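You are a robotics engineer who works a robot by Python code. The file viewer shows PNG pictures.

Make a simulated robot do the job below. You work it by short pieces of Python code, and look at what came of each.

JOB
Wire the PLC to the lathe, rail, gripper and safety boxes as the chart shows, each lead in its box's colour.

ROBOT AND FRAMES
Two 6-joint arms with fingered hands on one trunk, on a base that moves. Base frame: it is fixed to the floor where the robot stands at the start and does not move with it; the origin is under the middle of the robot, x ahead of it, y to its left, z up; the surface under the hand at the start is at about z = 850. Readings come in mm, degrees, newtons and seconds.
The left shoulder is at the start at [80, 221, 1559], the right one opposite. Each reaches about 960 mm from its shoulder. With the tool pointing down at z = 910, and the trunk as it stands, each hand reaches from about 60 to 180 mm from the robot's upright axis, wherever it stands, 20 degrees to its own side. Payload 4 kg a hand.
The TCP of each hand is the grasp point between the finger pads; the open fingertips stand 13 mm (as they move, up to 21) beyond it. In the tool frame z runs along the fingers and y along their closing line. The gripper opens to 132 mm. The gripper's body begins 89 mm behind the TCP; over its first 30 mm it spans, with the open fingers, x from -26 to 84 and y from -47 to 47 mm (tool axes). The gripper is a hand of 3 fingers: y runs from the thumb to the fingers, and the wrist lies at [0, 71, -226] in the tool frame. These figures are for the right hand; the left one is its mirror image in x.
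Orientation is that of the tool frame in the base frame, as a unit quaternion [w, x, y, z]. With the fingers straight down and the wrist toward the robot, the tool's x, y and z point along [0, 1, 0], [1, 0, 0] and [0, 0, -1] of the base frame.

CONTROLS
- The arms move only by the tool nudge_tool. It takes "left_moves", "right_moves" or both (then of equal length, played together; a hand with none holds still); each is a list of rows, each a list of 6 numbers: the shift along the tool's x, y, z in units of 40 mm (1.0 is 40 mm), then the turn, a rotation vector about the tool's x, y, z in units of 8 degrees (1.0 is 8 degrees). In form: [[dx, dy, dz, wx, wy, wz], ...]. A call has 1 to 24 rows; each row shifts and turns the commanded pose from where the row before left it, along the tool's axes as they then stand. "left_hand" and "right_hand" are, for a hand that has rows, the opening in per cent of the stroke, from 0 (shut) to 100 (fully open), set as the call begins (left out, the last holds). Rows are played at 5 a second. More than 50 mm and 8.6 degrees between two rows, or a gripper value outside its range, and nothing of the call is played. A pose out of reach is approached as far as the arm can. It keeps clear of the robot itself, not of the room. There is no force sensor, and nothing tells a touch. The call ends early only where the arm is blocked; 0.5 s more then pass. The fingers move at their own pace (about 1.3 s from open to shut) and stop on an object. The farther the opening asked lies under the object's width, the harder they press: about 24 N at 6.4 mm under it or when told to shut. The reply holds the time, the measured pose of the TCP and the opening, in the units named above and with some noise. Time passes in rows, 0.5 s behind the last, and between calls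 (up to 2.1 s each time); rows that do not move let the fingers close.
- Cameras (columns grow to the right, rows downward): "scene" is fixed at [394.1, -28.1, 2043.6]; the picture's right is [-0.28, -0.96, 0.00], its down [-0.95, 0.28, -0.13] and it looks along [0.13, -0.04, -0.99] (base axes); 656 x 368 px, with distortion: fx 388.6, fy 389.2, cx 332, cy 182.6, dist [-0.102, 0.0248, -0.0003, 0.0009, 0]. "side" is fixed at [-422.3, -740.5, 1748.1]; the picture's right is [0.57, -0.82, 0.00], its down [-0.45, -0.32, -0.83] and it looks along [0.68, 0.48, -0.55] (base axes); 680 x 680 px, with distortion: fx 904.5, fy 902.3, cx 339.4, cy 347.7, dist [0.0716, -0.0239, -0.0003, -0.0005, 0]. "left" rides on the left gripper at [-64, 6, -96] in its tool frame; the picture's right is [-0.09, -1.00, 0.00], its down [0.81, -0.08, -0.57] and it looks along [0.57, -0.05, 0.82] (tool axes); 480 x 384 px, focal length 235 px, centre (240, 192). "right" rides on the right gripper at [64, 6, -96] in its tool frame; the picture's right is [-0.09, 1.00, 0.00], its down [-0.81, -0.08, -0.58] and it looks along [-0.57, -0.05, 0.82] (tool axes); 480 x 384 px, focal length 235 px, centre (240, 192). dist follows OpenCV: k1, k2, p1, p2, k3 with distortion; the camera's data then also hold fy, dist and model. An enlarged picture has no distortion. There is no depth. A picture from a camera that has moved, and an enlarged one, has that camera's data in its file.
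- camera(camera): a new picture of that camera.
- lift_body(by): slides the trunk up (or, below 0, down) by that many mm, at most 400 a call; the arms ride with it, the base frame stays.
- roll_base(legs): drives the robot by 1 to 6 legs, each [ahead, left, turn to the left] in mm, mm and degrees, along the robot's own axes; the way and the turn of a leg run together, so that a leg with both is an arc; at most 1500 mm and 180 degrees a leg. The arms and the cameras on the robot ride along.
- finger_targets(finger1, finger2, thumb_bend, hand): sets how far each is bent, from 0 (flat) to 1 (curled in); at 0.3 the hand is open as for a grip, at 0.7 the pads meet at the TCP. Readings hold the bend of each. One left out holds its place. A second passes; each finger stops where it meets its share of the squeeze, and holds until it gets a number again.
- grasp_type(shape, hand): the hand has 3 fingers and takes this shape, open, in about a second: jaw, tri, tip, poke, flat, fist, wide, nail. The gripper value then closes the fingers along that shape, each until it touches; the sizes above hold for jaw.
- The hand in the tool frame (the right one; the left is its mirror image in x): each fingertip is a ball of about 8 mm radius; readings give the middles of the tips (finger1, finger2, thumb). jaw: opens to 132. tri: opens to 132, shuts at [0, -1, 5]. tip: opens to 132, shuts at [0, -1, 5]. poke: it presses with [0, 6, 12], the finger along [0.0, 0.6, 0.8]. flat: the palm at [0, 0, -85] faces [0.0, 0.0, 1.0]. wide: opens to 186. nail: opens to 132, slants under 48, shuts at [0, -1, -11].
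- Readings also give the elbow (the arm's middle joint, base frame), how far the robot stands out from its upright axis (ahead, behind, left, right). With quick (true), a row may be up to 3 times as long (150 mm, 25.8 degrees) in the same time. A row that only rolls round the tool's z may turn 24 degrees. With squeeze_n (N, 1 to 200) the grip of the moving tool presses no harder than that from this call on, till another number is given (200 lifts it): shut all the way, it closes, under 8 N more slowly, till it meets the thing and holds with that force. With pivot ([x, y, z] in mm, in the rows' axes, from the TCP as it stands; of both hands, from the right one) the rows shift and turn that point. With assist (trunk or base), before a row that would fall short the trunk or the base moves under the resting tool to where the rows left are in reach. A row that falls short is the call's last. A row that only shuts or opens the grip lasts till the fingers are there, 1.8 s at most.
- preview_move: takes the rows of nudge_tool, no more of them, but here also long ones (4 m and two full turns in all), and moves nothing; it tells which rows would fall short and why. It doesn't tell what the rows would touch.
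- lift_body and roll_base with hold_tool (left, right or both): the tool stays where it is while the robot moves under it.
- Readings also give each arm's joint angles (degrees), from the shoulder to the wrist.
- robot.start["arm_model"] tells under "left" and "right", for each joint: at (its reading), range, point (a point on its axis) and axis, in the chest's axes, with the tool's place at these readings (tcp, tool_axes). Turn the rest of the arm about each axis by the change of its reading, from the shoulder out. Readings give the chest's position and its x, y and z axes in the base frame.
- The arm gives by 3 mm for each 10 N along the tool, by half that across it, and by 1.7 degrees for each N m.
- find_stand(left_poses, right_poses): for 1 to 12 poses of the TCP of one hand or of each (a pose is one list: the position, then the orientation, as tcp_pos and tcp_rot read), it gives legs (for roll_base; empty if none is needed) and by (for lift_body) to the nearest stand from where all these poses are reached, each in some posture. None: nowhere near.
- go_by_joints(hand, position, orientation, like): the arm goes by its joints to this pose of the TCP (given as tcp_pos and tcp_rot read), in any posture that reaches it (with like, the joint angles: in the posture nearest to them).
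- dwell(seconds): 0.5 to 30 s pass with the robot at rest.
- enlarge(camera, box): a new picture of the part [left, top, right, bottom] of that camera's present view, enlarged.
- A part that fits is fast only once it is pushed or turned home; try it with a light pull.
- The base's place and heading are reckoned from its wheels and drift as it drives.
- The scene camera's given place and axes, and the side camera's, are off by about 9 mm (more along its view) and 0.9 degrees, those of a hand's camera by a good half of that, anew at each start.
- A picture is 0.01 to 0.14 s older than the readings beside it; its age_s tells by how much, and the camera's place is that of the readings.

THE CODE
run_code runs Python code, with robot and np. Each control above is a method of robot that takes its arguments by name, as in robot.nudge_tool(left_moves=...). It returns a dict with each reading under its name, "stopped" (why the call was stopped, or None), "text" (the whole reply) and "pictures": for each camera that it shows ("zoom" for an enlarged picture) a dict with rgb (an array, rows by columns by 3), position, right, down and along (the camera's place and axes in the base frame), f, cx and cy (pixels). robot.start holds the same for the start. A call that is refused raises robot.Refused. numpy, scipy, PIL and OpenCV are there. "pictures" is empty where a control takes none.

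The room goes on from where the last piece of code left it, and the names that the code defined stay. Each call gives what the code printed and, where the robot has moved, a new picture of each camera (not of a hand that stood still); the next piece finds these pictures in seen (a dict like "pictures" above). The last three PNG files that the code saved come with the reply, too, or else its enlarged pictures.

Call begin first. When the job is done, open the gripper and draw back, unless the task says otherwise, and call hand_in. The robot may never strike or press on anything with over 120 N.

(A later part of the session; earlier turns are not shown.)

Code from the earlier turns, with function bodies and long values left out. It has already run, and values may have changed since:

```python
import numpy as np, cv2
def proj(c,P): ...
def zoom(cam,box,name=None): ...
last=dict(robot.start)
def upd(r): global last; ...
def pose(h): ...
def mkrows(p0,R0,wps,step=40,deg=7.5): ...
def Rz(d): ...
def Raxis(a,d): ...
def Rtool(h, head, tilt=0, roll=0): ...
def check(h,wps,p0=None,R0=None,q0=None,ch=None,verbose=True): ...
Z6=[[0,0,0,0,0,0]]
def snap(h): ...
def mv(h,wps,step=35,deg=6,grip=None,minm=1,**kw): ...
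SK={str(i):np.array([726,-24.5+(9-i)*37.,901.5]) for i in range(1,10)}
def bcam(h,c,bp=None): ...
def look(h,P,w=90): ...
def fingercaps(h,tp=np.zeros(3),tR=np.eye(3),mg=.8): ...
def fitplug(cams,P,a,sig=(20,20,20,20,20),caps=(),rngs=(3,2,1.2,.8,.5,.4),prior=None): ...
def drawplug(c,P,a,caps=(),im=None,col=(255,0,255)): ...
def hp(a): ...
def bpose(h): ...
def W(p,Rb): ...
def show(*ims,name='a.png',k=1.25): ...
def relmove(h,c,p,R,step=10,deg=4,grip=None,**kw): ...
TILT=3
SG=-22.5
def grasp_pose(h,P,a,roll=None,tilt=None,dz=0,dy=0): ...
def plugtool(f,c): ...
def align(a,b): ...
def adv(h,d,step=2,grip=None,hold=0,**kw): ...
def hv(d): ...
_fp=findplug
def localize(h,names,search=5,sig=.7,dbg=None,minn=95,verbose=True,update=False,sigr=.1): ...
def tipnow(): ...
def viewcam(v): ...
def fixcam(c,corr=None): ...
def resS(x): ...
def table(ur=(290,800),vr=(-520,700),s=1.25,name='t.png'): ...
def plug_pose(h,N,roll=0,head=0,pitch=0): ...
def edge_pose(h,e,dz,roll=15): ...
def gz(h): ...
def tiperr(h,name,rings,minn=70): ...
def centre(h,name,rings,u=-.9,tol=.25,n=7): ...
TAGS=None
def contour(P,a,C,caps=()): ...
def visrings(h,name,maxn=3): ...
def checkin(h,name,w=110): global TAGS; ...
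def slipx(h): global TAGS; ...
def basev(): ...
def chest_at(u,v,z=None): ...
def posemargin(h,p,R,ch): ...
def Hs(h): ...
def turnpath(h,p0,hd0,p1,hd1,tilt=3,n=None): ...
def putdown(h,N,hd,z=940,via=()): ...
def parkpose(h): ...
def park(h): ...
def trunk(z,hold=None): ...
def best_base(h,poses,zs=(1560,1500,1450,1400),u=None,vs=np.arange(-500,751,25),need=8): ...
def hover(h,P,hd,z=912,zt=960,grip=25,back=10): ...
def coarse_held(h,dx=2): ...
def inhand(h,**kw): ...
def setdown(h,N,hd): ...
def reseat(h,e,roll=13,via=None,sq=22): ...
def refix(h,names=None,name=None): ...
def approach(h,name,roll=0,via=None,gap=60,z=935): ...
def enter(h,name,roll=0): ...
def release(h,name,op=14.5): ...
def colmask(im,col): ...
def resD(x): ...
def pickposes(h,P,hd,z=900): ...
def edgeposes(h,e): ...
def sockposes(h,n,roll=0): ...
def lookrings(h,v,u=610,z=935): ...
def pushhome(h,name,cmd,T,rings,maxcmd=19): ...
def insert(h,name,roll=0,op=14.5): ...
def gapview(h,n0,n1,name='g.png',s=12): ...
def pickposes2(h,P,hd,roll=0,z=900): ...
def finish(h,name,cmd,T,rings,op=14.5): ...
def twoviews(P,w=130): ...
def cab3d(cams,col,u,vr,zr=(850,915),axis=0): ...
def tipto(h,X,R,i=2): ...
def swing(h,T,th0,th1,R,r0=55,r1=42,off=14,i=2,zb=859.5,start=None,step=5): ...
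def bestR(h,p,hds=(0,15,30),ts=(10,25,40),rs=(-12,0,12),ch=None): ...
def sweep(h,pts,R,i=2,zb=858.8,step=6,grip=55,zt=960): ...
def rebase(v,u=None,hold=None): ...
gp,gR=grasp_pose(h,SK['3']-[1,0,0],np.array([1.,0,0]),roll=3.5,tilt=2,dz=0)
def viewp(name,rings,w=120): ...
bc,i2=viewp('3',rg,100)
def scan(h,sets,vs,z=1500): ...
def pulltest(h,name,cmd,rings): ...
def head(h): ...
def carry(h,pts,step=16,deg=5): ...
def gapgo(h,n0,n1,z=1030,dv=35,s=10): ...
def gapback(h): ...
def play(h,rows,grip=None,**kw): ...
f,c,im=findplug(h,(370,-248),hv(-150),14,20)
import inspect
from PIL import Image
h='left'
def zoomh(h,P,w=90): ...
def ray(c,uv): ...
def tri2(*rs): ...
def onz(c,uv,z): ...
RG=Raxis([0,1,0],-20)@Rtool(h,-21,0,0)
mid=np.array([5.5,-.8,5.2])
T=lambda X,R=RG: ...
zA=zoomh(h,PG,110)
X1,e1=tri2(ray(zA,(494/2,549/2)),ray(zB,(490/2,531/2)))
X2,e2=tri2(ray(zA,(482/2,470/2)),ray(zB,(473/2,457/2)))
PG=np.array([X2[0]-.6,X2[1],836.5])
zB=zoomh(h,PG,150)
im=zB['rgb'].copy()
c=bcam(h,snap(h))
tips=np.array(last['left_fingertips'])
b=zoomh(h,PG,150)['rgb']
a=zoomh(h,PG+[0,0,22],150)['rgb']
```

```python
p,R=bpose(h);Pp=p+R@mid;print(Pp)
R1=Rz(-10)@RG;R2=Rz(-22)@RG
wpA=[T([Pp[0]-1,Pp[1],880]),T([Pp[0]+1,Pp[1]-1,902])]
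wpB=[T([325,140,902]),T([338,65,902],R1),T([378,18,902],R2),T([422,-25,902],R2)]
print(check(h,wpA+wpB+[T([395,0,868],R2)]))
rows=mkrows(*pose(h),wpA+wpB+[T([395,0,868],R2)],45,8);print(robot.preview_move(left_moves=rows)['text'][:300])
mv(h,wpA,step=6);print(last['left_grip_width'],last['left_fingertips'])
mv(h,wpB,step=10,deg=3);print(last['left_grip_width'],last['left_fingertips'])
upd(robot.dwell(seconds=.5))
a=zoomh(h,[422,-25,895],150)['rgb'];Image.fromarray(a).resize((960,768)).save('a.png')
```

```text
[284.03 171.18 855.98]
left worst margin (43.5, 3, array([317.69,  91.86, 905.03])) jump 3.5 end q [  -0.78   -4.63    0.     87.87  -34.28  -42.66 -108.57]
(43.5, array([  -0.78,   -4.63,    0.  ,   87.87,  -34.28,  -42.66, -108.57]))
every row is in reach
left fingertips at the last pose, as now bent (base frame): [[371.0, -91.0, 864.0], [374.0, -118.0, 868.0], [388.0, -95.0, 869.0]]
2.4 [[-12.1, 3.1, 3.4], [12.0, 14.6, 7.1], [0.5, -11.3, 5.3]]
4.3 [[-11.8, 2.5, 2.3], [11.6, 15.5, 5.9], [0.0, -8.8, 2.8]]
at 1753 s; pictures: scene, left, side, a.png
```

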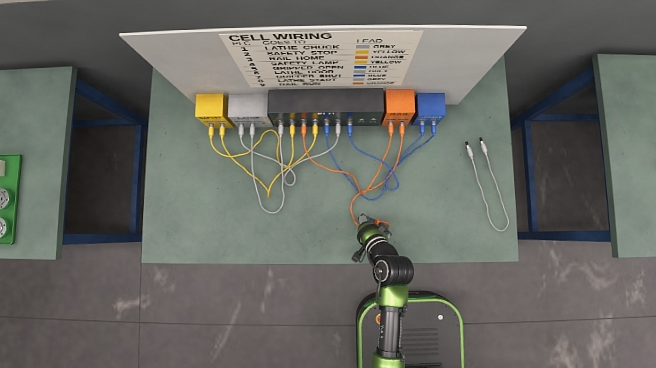

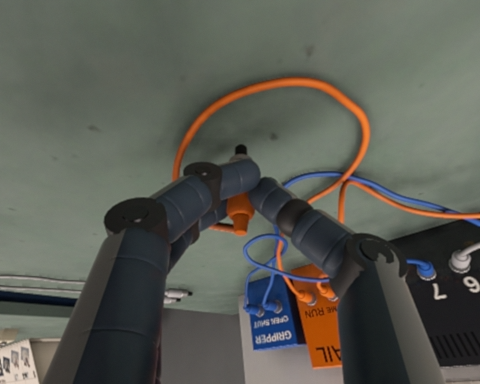

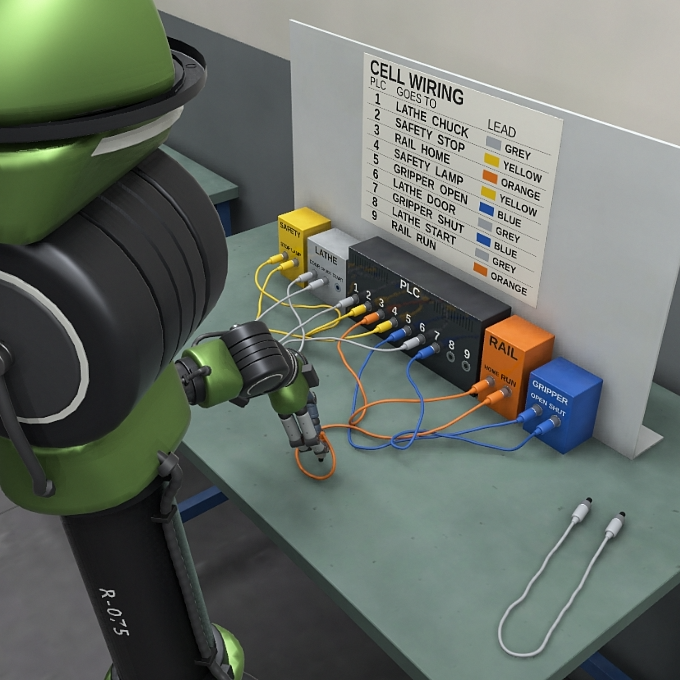

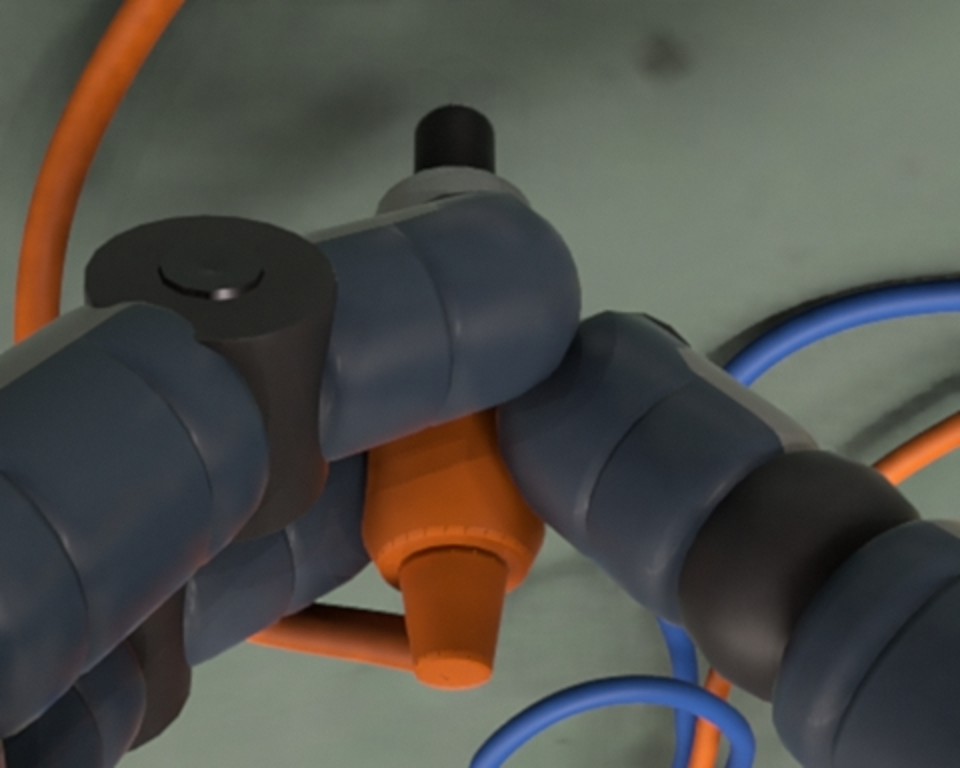

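```python
R3=Rz(-38)@Raxis([0,1,0],-10)@Rtool(h,-21,0,0)
wpB=[T([440,-60,902],R2),T([455,-105,902],R3)]
print(check(h,wpB))
mv(h,wpB,step=8,deg=3);print(last['left_grip_width'],last['left_fingertips'])
upd(robot.dwell(seconds=.5))
z=zoom('side',[270,390,420,540]);Image.fromarray(z['rgb']).save('a.png')
```

```text
left worst margin (48.3, 6, array([ 409.96, -216.47,  906.18])) jump 5.3 end q [ -12.58    9.66    0.     79.69  -28.41  -53.7  -123.7 ]
(48.3, array([ -12.58,    9.66,    0.  ,   79.69,  -28.41,  -53.7 , -123.7 ]))
4.3 [[-11.8, 2.5, 2.3], [11.6, 15.5, 5.9], [0.0, -8.8, 2.8]]
at 1756 s; pictures: scene, left, side, a.png
```

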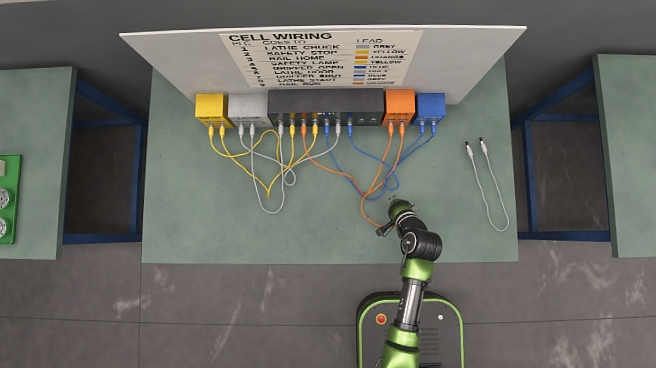

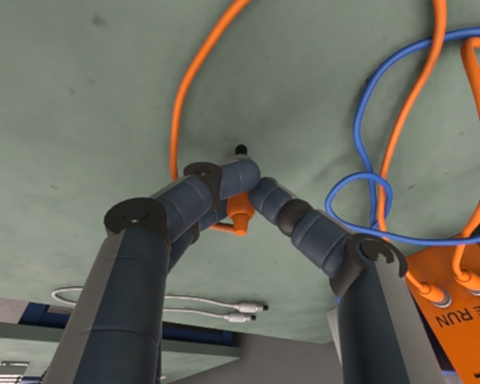

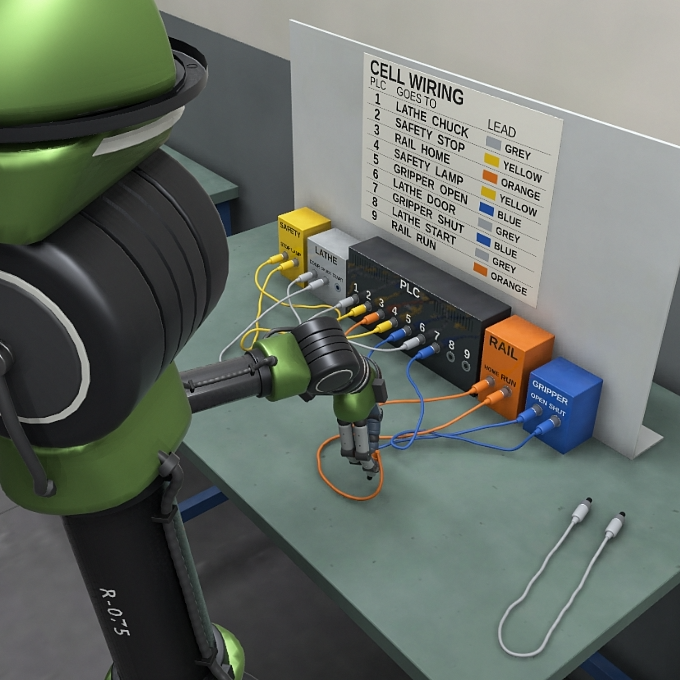

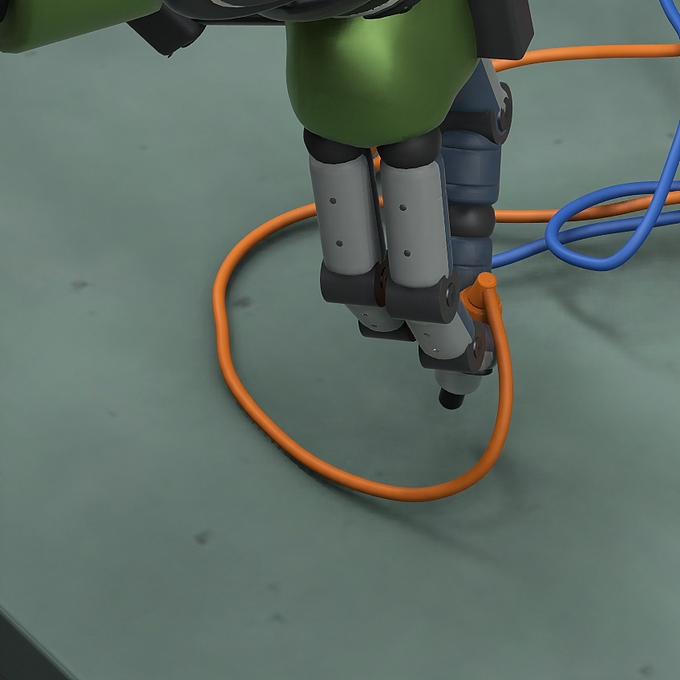

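```python
R4=Raxis(hv(-40),22)@Rz(-50)@RG
at=RG.T@np.array([0,0,-1.]);print(R4@at)
wpB=[T([452,-110,900],R4)];wpC=[T([452,-110,886.5],R4)]
print(check(h,wpB+wpC+[T([452,-110,960],R4)]))
mv(h,wpB,step=8,deg=3);mv(h,wpC,step=4);print(last['left_grip_width'],last['left_fingertips'])
upd(robot.dwell(seconds=.5))
a=zoom('side',[290,400,420,530])['rgb']
upd(robot.nudge_tool(left_moves=Z6*6,left_hand=22))
b=zoom('side',[290,400,420,530])['rgb']
Image.fromarray(np.hstack([a,b])).save('a.png')
```

```text
[ 0.24  0.29 -0.93]
left worst margin (47.1, 6, array([ 405.63, -220.19,  963.71])) jump 6.4 end q [ -16.93   -1.31    0.     94.54  -43.23  -38.18 -124.89]
(47.1, array([ -16.93,   -1.31,    0.  ,   94.54,  -43.23,  -38.18, -124.89]))
4.1 [[-11.8, 2.5, 2.3], [11.6, 15.5, 5.9], [0.0, -8.8, 2.8]]
at 1763 s; pictures: scene, left, side, a.png
```

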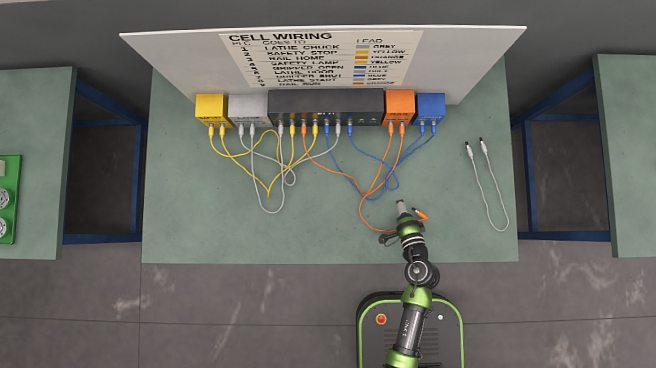

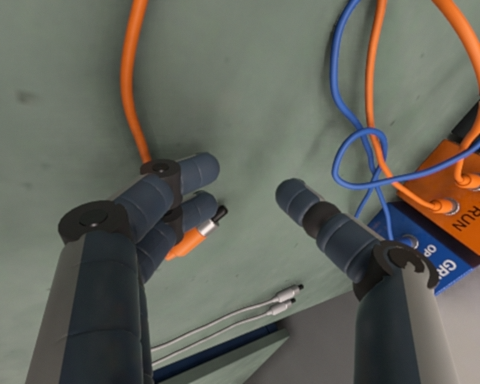

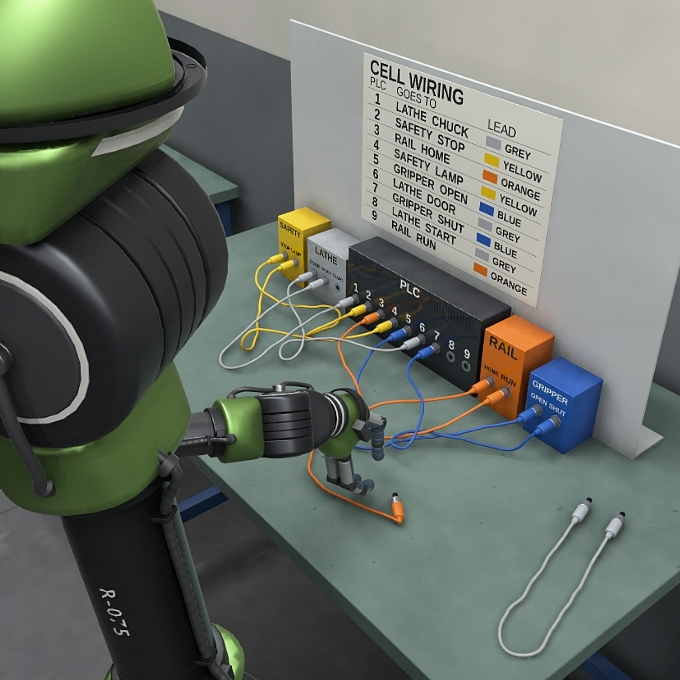

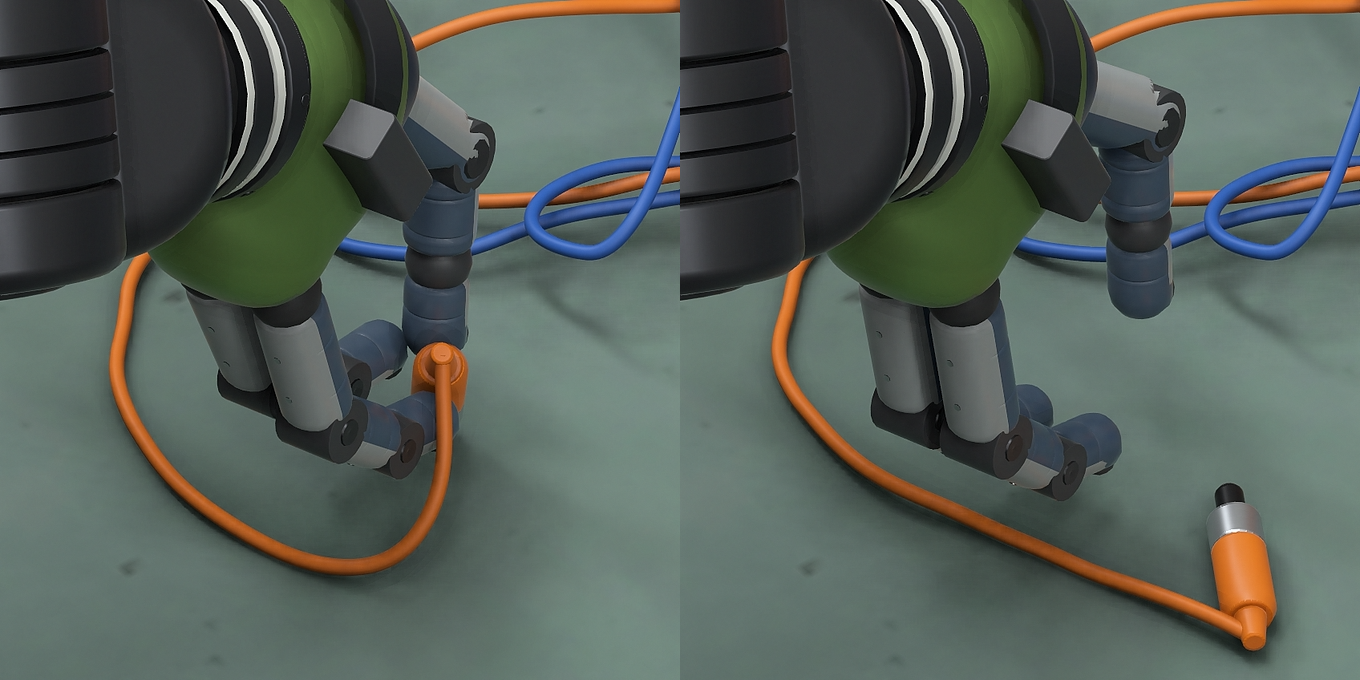

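```python
mv(h,[T([452,-110,960],R4),W([400,20,1000],Rtool(h,-20,5))],step=25,deg=6,grip=25)
park(h)
rebase(135,u=50)
table((280,800),(-480,400),1.3,'t.png')
```

```text
base [  45.34  126.71 1526.9 ] [77.1, 111.8, -15.1] None
at 1773 s; pictures: scene, right, left, side, t.png
```

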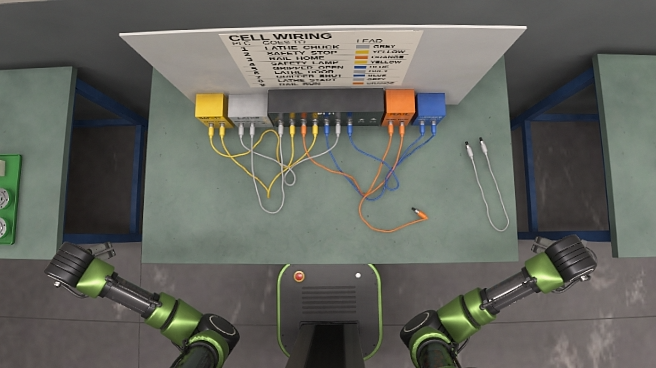

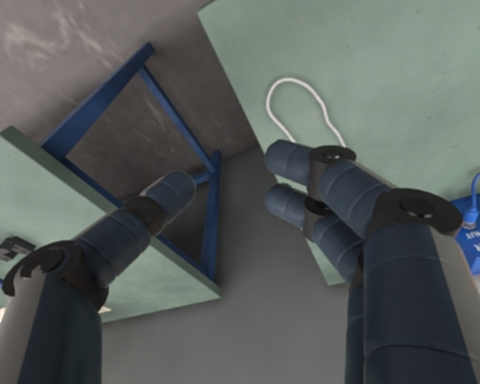

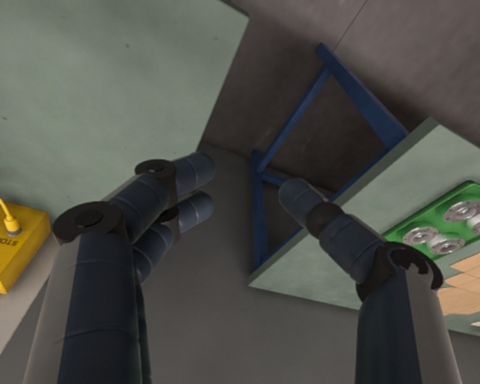

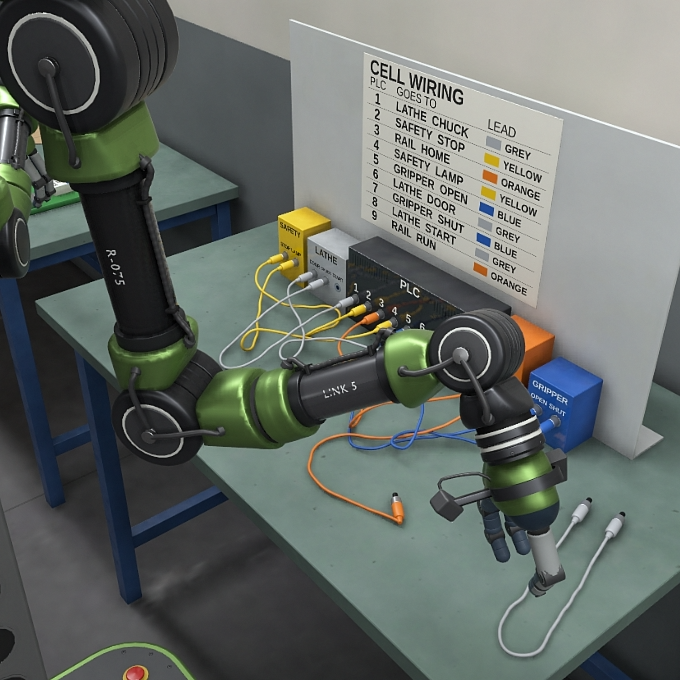

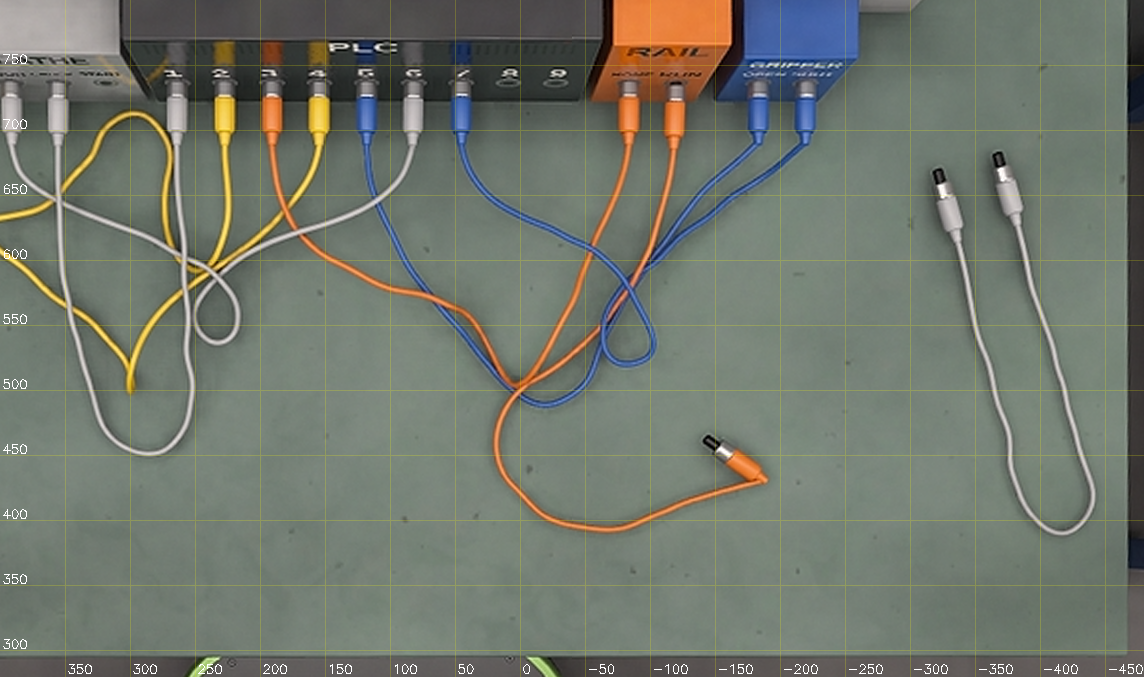

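```python
h='right'
lookrings(h,-20,u=610,z=965)
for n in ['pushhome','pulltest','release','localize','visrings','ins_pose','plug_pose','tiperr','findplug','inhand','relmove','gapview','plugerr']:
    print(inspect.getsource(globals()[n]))
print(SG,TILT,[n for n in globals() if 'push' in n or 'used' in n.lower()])
```

```text
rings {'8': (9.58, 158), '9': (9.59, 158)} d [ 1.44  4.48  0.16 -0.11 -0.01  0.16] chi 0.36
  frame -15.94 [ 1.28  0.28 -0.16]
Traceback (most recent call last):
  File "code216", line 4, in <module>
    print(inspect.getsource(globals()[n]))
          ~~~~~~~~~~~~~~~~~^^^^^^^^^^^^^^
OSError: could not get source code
at 1777 s; pictures: scene, right, side, 3419_zoom.png, 3420_zoom.png
```

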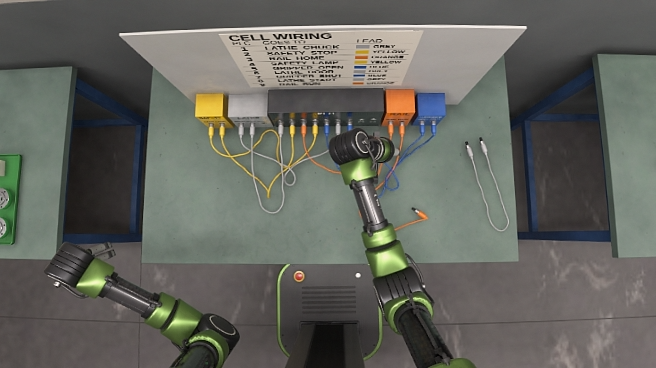

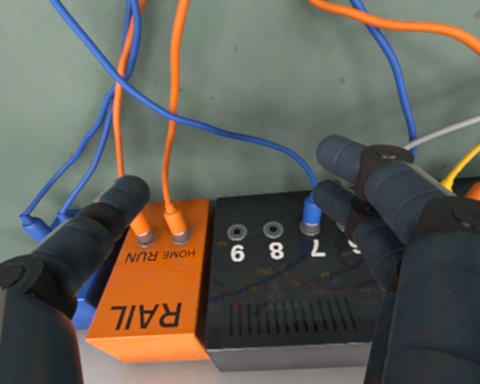

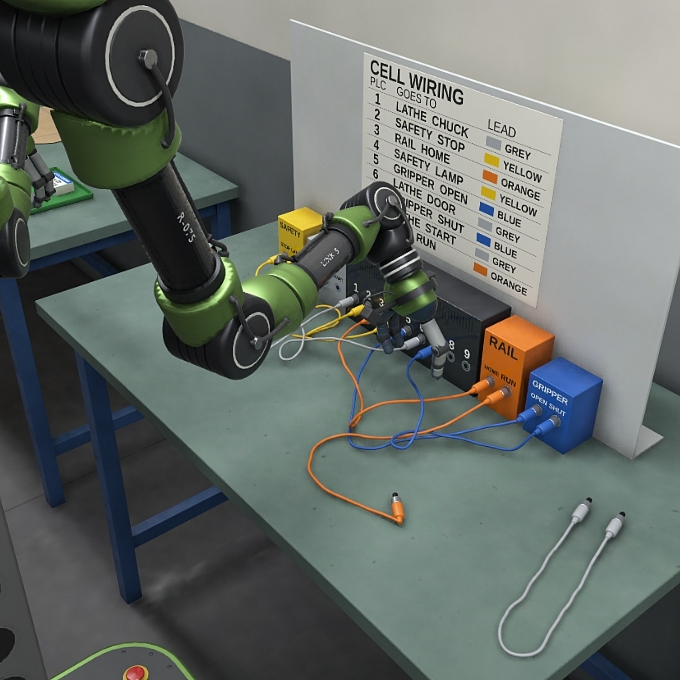

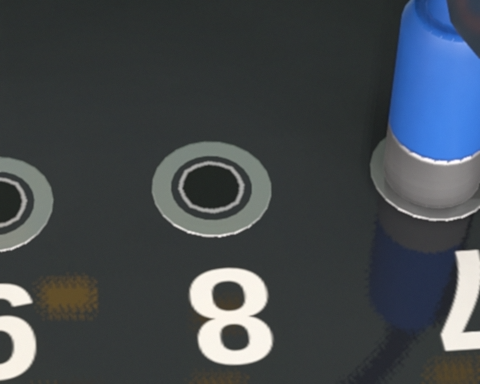

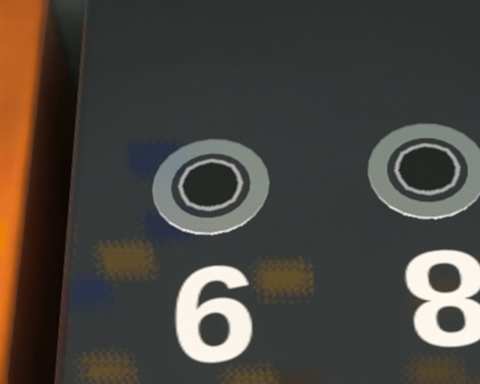

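```python
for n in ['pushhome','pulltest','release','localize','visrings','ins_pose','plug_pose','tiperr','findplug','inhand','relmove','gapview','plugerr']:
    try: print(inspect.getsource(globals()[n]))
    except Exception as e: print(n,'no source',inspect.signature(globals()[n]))
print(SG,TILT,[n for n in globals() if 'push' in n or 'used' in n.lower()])
gapgo(h,'HOME','SHUT')
```

```text
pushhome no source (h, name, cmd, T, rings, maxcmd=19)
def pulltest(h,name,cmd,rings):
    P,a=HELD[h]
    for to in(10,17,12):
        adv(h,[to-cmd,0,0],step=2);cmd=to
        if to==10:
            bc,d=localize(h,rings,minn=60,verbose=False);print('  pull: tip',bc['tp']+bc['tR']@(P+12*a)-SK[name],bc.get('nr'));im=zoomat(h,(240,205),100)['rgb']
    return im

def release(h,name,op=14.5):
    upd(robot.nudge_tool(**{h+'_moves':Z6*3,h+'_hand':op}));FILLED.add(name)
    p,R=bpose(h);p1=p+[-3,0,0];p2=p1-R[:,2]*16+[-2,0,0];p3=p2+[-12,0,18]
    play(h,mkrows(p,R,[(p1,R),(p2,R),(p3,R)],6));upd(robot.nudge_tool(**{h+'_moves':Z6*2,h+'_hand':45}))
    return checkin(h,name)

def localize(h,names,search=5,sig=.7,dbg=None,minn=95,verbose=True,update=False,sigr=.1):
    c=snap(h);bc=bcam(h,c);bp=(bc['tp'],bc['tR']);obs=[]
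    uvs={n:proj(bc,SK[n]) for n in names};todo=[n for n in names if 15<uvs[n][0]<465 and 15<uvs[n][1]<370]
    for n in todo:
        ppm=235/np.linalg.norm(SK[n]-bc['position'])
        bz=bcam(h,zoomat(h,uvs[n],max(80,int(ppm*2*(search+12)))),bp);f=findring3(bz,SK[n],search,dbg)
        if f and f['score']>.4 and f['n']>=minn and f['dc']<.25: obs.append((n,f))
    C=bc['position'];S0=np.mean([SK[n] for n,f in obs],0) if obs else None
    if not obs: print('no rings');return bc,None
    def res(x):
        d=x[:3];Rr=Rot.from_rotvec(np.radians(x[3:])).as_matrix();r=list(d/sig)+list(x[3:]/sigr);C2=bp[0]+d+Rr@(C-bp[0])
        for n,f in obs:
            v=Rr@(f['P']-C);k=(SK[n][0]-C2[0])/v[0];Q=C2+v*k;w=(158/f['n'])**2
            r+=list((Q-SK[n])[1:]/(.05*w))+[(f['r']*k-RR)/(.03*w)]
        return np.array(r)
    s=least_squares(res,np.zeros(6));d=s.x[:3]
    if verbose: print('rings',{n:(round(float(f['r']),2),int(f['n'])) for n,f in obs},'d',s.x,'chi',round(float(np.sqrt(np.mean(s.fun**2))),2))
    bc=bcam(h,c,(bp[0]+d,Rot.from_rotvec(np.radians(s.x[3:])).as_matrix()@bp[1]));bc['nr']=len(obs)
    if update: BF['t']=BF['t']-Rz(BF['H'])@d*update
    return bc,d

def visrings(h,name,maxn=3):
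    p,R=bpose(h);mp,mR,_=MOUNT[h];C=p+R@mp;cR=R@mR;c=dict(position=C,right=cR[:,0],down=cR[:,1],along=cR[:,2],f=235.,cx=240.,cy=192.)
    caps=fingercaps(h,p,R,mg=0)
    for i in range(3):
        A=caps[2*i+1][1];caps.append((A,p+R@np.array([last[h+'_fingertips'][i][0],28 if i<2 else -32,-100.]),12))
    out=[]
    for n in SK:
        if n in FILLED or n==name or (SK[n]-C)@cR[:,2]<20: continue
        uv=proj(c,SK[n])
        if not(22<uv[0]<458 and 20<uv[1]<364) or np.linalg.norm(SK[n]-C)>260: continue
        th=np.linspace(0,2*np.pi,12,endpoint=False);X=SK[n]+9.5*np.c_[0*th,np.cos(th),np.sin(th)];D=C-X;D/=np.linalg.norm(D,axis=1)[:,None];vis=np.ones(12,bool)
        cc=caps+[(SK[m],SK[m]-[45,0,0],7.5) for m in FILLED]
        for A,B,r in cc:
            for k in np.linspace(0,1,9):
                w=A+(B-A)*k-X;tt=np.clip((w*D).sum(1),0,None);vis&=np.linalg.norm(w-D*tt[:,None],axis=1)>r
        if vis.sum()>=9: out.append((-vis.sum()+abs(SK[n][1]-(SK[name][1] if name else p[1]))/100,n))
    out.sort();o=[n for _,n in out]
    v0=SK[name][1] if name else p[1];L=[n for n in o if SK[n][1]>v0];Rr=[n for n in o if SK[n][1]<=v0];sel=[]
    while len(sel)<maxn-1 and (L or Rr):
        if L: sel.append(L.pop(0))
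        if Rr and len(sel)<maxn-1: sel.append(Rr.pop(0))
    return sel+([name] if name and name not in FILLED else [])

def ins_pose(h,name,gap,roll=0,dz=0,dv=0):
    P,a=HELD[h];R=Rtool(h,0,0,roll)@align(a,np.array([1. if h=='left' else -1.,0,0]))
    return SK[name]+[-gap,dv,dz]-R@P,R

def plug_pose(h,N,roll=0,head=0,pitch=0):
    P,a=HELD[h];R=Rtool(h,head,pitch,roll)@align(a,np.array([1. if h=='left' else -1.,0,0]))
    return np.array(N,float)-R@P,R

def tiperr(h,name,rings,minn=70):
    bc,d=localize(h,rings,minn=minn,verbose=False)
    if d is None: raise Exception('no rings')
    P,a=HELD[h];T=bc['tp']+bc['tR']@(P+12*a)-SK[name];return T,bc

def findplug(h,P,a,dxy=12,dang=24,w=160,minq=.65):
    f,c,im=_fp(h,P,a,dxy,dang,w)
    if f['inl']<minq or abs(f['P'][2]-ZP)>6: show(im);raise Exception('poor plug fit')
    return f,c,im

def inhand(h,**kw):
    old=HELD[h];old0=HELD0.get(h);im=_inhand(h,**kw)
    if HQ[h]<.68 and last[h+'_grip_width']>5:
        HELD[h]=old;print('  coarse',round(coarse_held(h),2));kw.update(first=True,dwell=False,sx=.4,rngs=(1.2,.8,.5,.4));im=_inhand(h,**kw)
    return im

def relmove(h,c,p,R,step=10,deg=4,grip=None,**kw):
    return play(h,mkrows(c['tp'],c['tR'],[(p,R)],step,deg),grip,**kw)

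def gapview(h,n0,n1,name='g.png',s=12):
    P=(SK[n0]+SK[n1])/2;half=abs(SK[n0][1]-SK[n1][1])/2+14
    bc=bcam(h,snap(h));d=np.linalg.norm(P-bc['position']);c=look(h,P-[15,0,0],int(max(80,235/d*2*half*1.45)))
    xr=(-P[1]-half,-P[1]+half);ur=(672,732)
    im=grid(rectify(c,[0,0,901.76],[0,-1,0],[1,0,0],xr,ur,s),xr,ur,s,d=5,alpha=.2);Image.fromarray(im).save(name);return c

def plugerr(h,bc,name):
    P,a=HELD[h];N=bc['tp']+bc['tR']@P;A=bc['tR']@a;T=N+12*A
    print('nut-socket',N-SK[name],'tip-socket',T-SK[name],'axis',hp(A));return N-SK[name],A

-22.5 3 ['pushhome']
at 1781 s; pictures: scene, right, side, g.png
```

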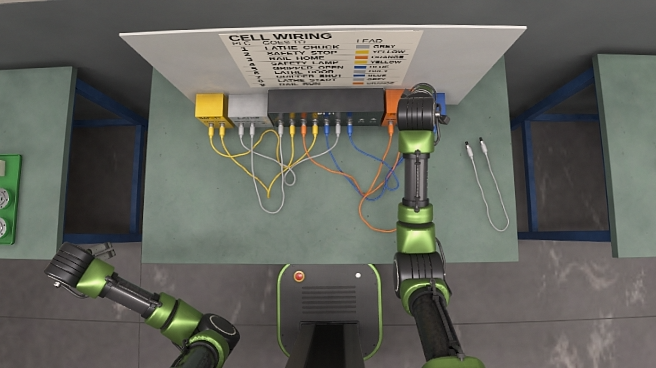

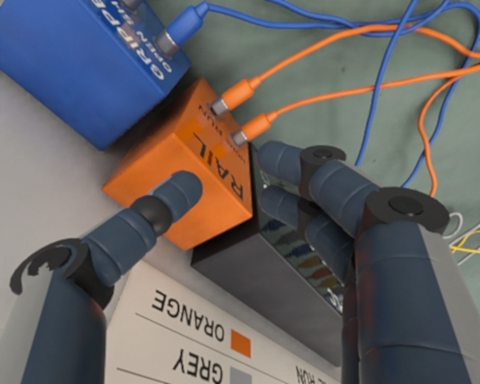

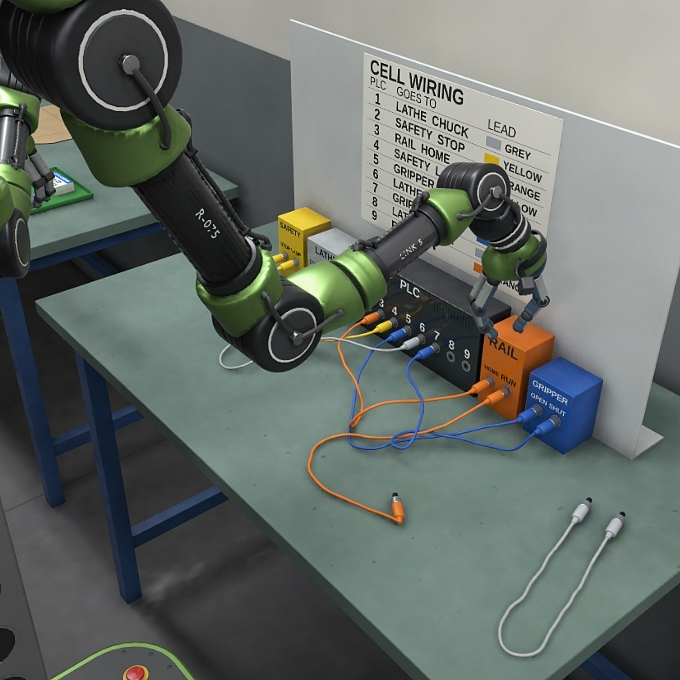

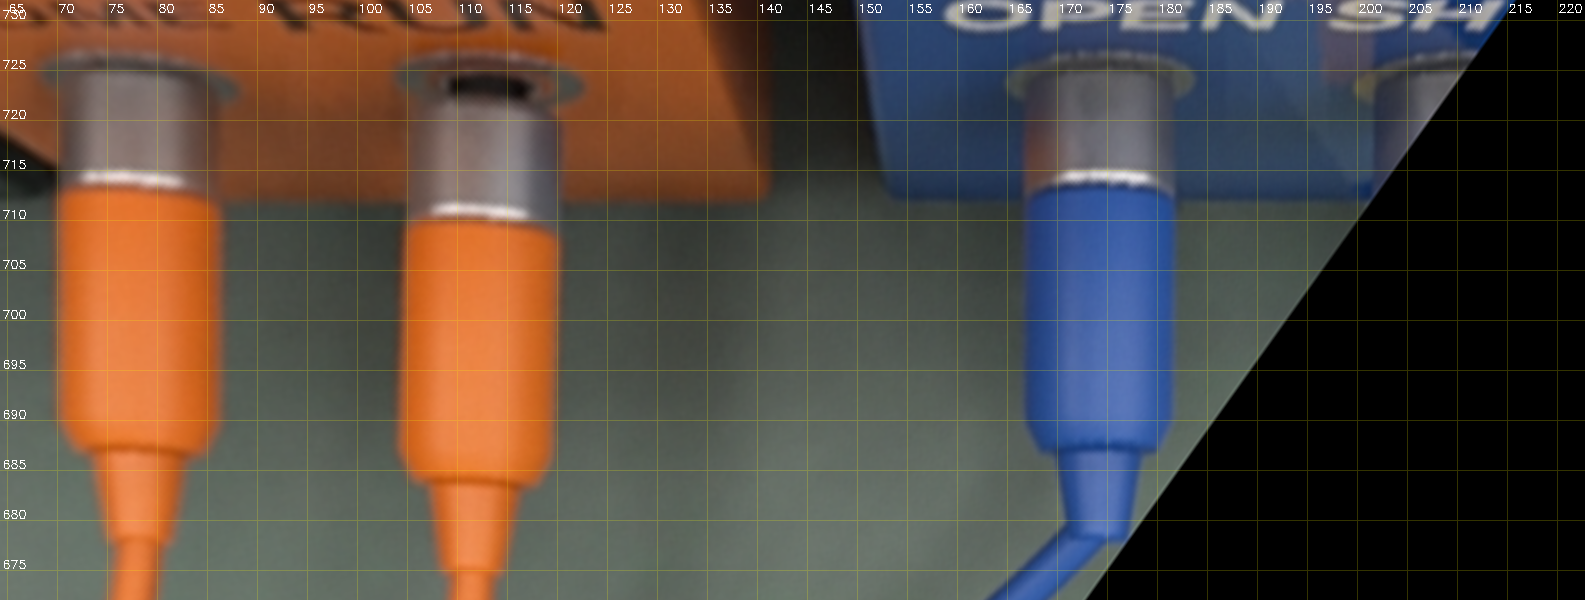

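```python
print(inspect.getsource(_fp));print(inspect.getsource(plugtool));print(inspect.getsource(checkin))
gapback(h)
n='RUN';gp,gR=grasp_pose(h,SK[n]-[3.3,0,0],[1,0,0],roll=9,tilt=2)
hp_=gp-gR[:,2]*26
mv(h,[W([640,hp_[1],985],gR),W([680,hp_[1],945],gR),W(hp_,gR)],step=20,deg=5,grip=13);upd(robot.dwell(seconds=.5))
bc,d=localize(h,['9','8'],minn=60)
f,c,im=_fp(h,SK[n]-[3.3,0,0],np.array([1.,0,0]),4,6,140);print(f['P'],f['a'],f['inl'],c['tp'],bc['tp'],hp_);show(im)
```

```text
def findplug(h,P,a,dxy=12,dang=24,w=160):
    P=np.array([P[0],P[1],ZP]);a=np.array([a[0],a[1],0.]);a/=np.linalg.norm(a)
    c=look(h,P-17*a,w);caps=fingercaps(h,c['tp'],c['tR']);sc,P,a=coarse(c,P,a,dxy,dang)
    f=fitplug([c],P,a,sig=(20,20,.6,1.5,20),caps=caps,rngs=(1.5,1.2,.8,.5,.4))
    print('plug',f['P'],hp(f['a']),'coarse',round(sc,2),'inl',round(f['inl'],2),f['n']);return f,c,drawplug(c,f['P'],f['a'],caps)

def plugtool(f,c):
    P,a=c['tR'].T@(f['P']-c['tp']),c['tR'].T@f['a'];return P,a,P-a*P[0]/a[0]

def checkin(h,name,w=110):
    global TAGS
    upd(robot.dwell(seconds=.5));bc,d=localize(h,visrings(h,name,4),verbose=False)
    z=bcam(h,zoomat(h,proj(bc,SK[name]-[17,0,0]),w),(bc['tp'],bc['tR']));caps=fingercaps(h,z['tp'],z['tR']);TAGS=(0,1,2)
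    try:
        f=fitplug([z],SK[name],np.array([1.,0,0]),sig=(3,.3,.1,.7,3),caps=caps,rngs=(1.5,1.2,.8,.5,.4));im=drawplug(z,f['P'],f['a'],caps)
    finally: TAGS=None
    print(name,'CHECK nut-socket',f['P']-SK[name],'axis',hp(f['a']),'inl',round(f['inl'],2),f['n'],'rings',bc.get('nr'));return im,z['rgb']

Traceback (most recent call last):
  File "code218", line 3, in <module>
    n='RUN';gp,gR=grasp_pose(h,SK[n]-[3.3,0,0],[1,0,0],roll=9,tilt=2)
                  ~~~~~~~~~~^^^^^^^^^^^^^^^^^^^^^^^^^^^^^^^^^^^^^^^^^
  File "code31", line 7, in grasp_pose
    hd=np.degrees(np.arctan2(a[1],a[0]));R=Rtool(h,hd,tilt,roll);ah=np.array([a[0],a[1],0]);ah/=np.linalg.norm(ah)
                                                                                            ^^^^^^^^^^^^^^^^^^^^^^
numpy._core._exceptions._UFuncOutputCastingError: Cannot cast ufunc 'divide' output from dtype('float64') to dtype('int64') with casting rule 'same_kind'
at 1783 s; pictures: scene, right, side
```

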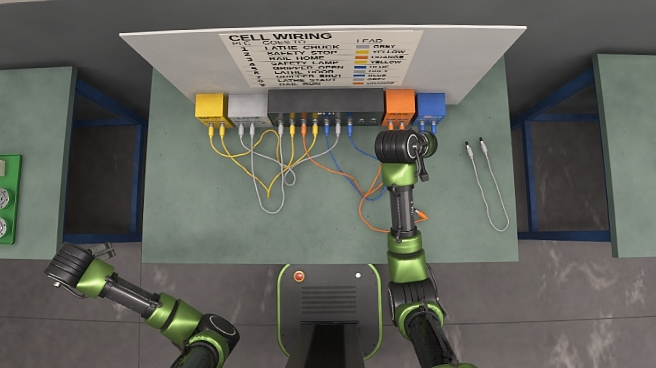

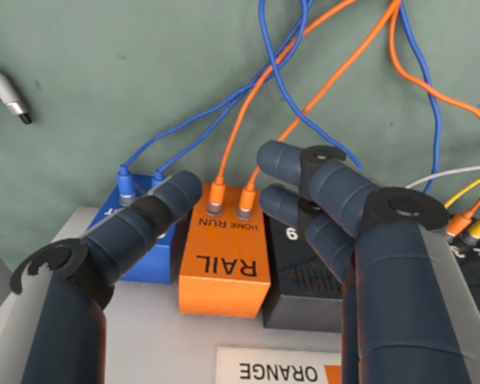

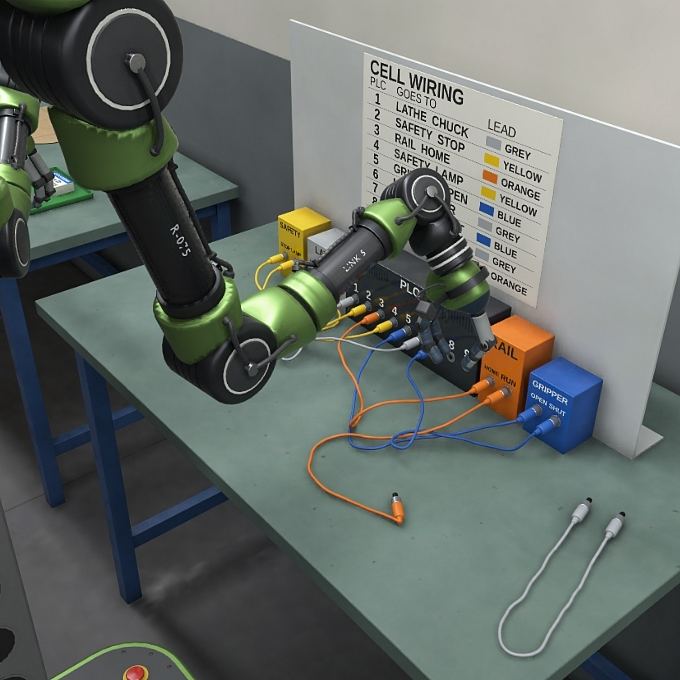

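```python
def fitseat(h,P0,w=130,sig=(3,3,.5,1,3)):
    global TAGS
    upd(robot.dwell(seconds=.5));c=look(h,P0-[17,0,0],w);caps=fingercaps(h,c['tp'],c['tR'])
    f=fitplug([c],np.array(P0,float),np.array([1.,0,0]),sig=sig,caps=caps,rngs=(2.5,2,1.5,1.2,.8,.5,.4))
    print('seat',f['P'],hp(f['a']),'inl',round(f['inl'],2),f['n']);return f,c,drawplug(c,f['P'],f['a'],caps)
X1=np.array([1.,0,0])
n='RUN';gp,gR=grasp_pose(h,SK[n]-[3.3,0,0],X1,roll=9,tilt=2)
hp_=gp-gR[:,2]*26
mv(h,[W([640,hp_[1],985],gR),W([680,hp_[1],945],gR),W(hp_,gR)],step=20,deg=5,grip=13)
f,c,im=fitseat(h,SK[n]-[3.3,0,0]);print(SK[n],c['tp'],hp_);show(im)
```

```text
seat [ 720.43 -113.5   902.2 ] (-1.9, -0.3) inl 0.87 146
[ 723.2  -113.2   901.76] [ 695.58 -120.59  934.36] [ 696.25 -118.06  934.38]
at 1786 s; pictures: scene, right, side, a.png
```

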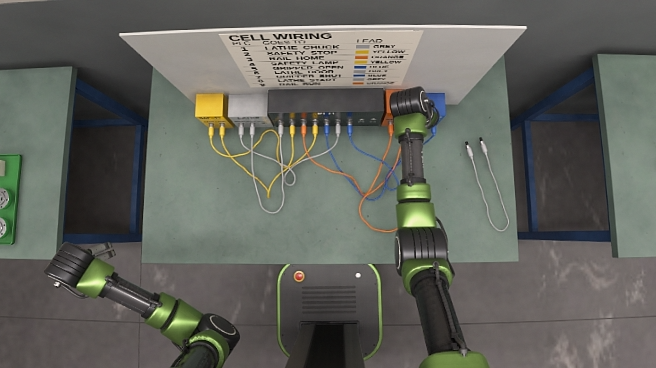

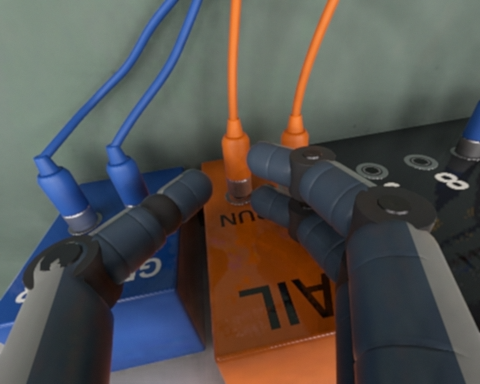

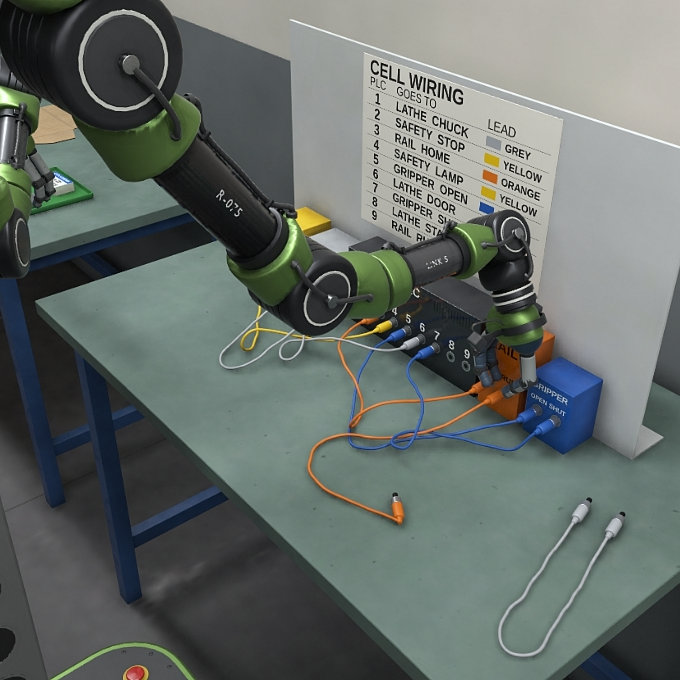

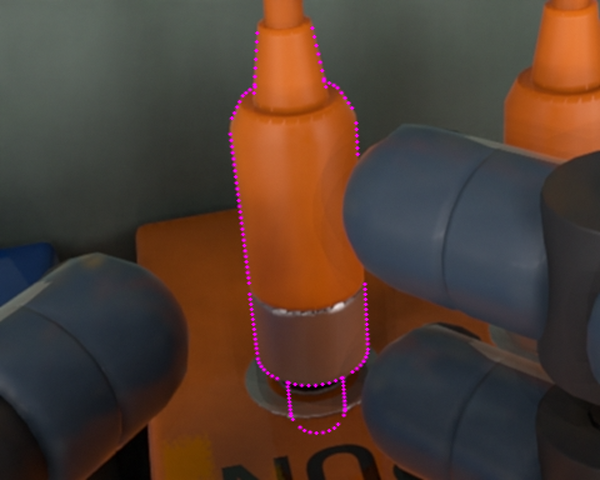

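```python
def straddle(h,P0,roll,op,tilt=2):
    f,c,im0=fitseat(h,P0);gp,gR=grasp_pose(h,f['P']-[.5,0,0],X1,roll=roll,tilt=tilt)
    relmove(h,c,gp-gR[:,2]*16,gR,step=5,grip=op)
    f,c,im0=fitseat(h,f['P']);gp,gR=grasp_pose(h,f['P']-[.5,0,0],X1,roll=roll,tilt=tilt)
    e=c['tR'].T@(gp-c['tp']);print(' err',e)
    play(h,mkrows(c['tp'],c['tR'],[(gp-gR[:,2]*15,gR),(gp,gR)],4))
    f,c,im=fitseat(h,f['P']);gp,gR=grasp_pose(h,f['P']-[.5,0,0],X1,roll=roll,tilt=tilt);e=c['tR'].T@(gp-c['tp']);print(' err',e,last[h+'_fingertips'])
    return f,c,im,e
f,c,im,e=straddle(h,f['P'],9,13);show(im,c['rgb'])
```

```text
seat [ 720.32 -113.51  902.34] (-1.9, -0.6) inl 0.85 144
seat [ 720.29 -113.27  902.27] (-2.0, -0.4) inl 0.91 161
 err [ 1.16 -1.86 15.78]
seat [ 720.37 -113.49  903.01] (-2.0, 0.9) inl 0.83 163
 err [-0.4  -0.61  0.3 ] [[11.5, 17.1, 4.7], [-11.8, 17.3, 4.9], [0.8, -17.6, 3.6]]
at 1792 s; pictures: scene, right, side, a.png
```

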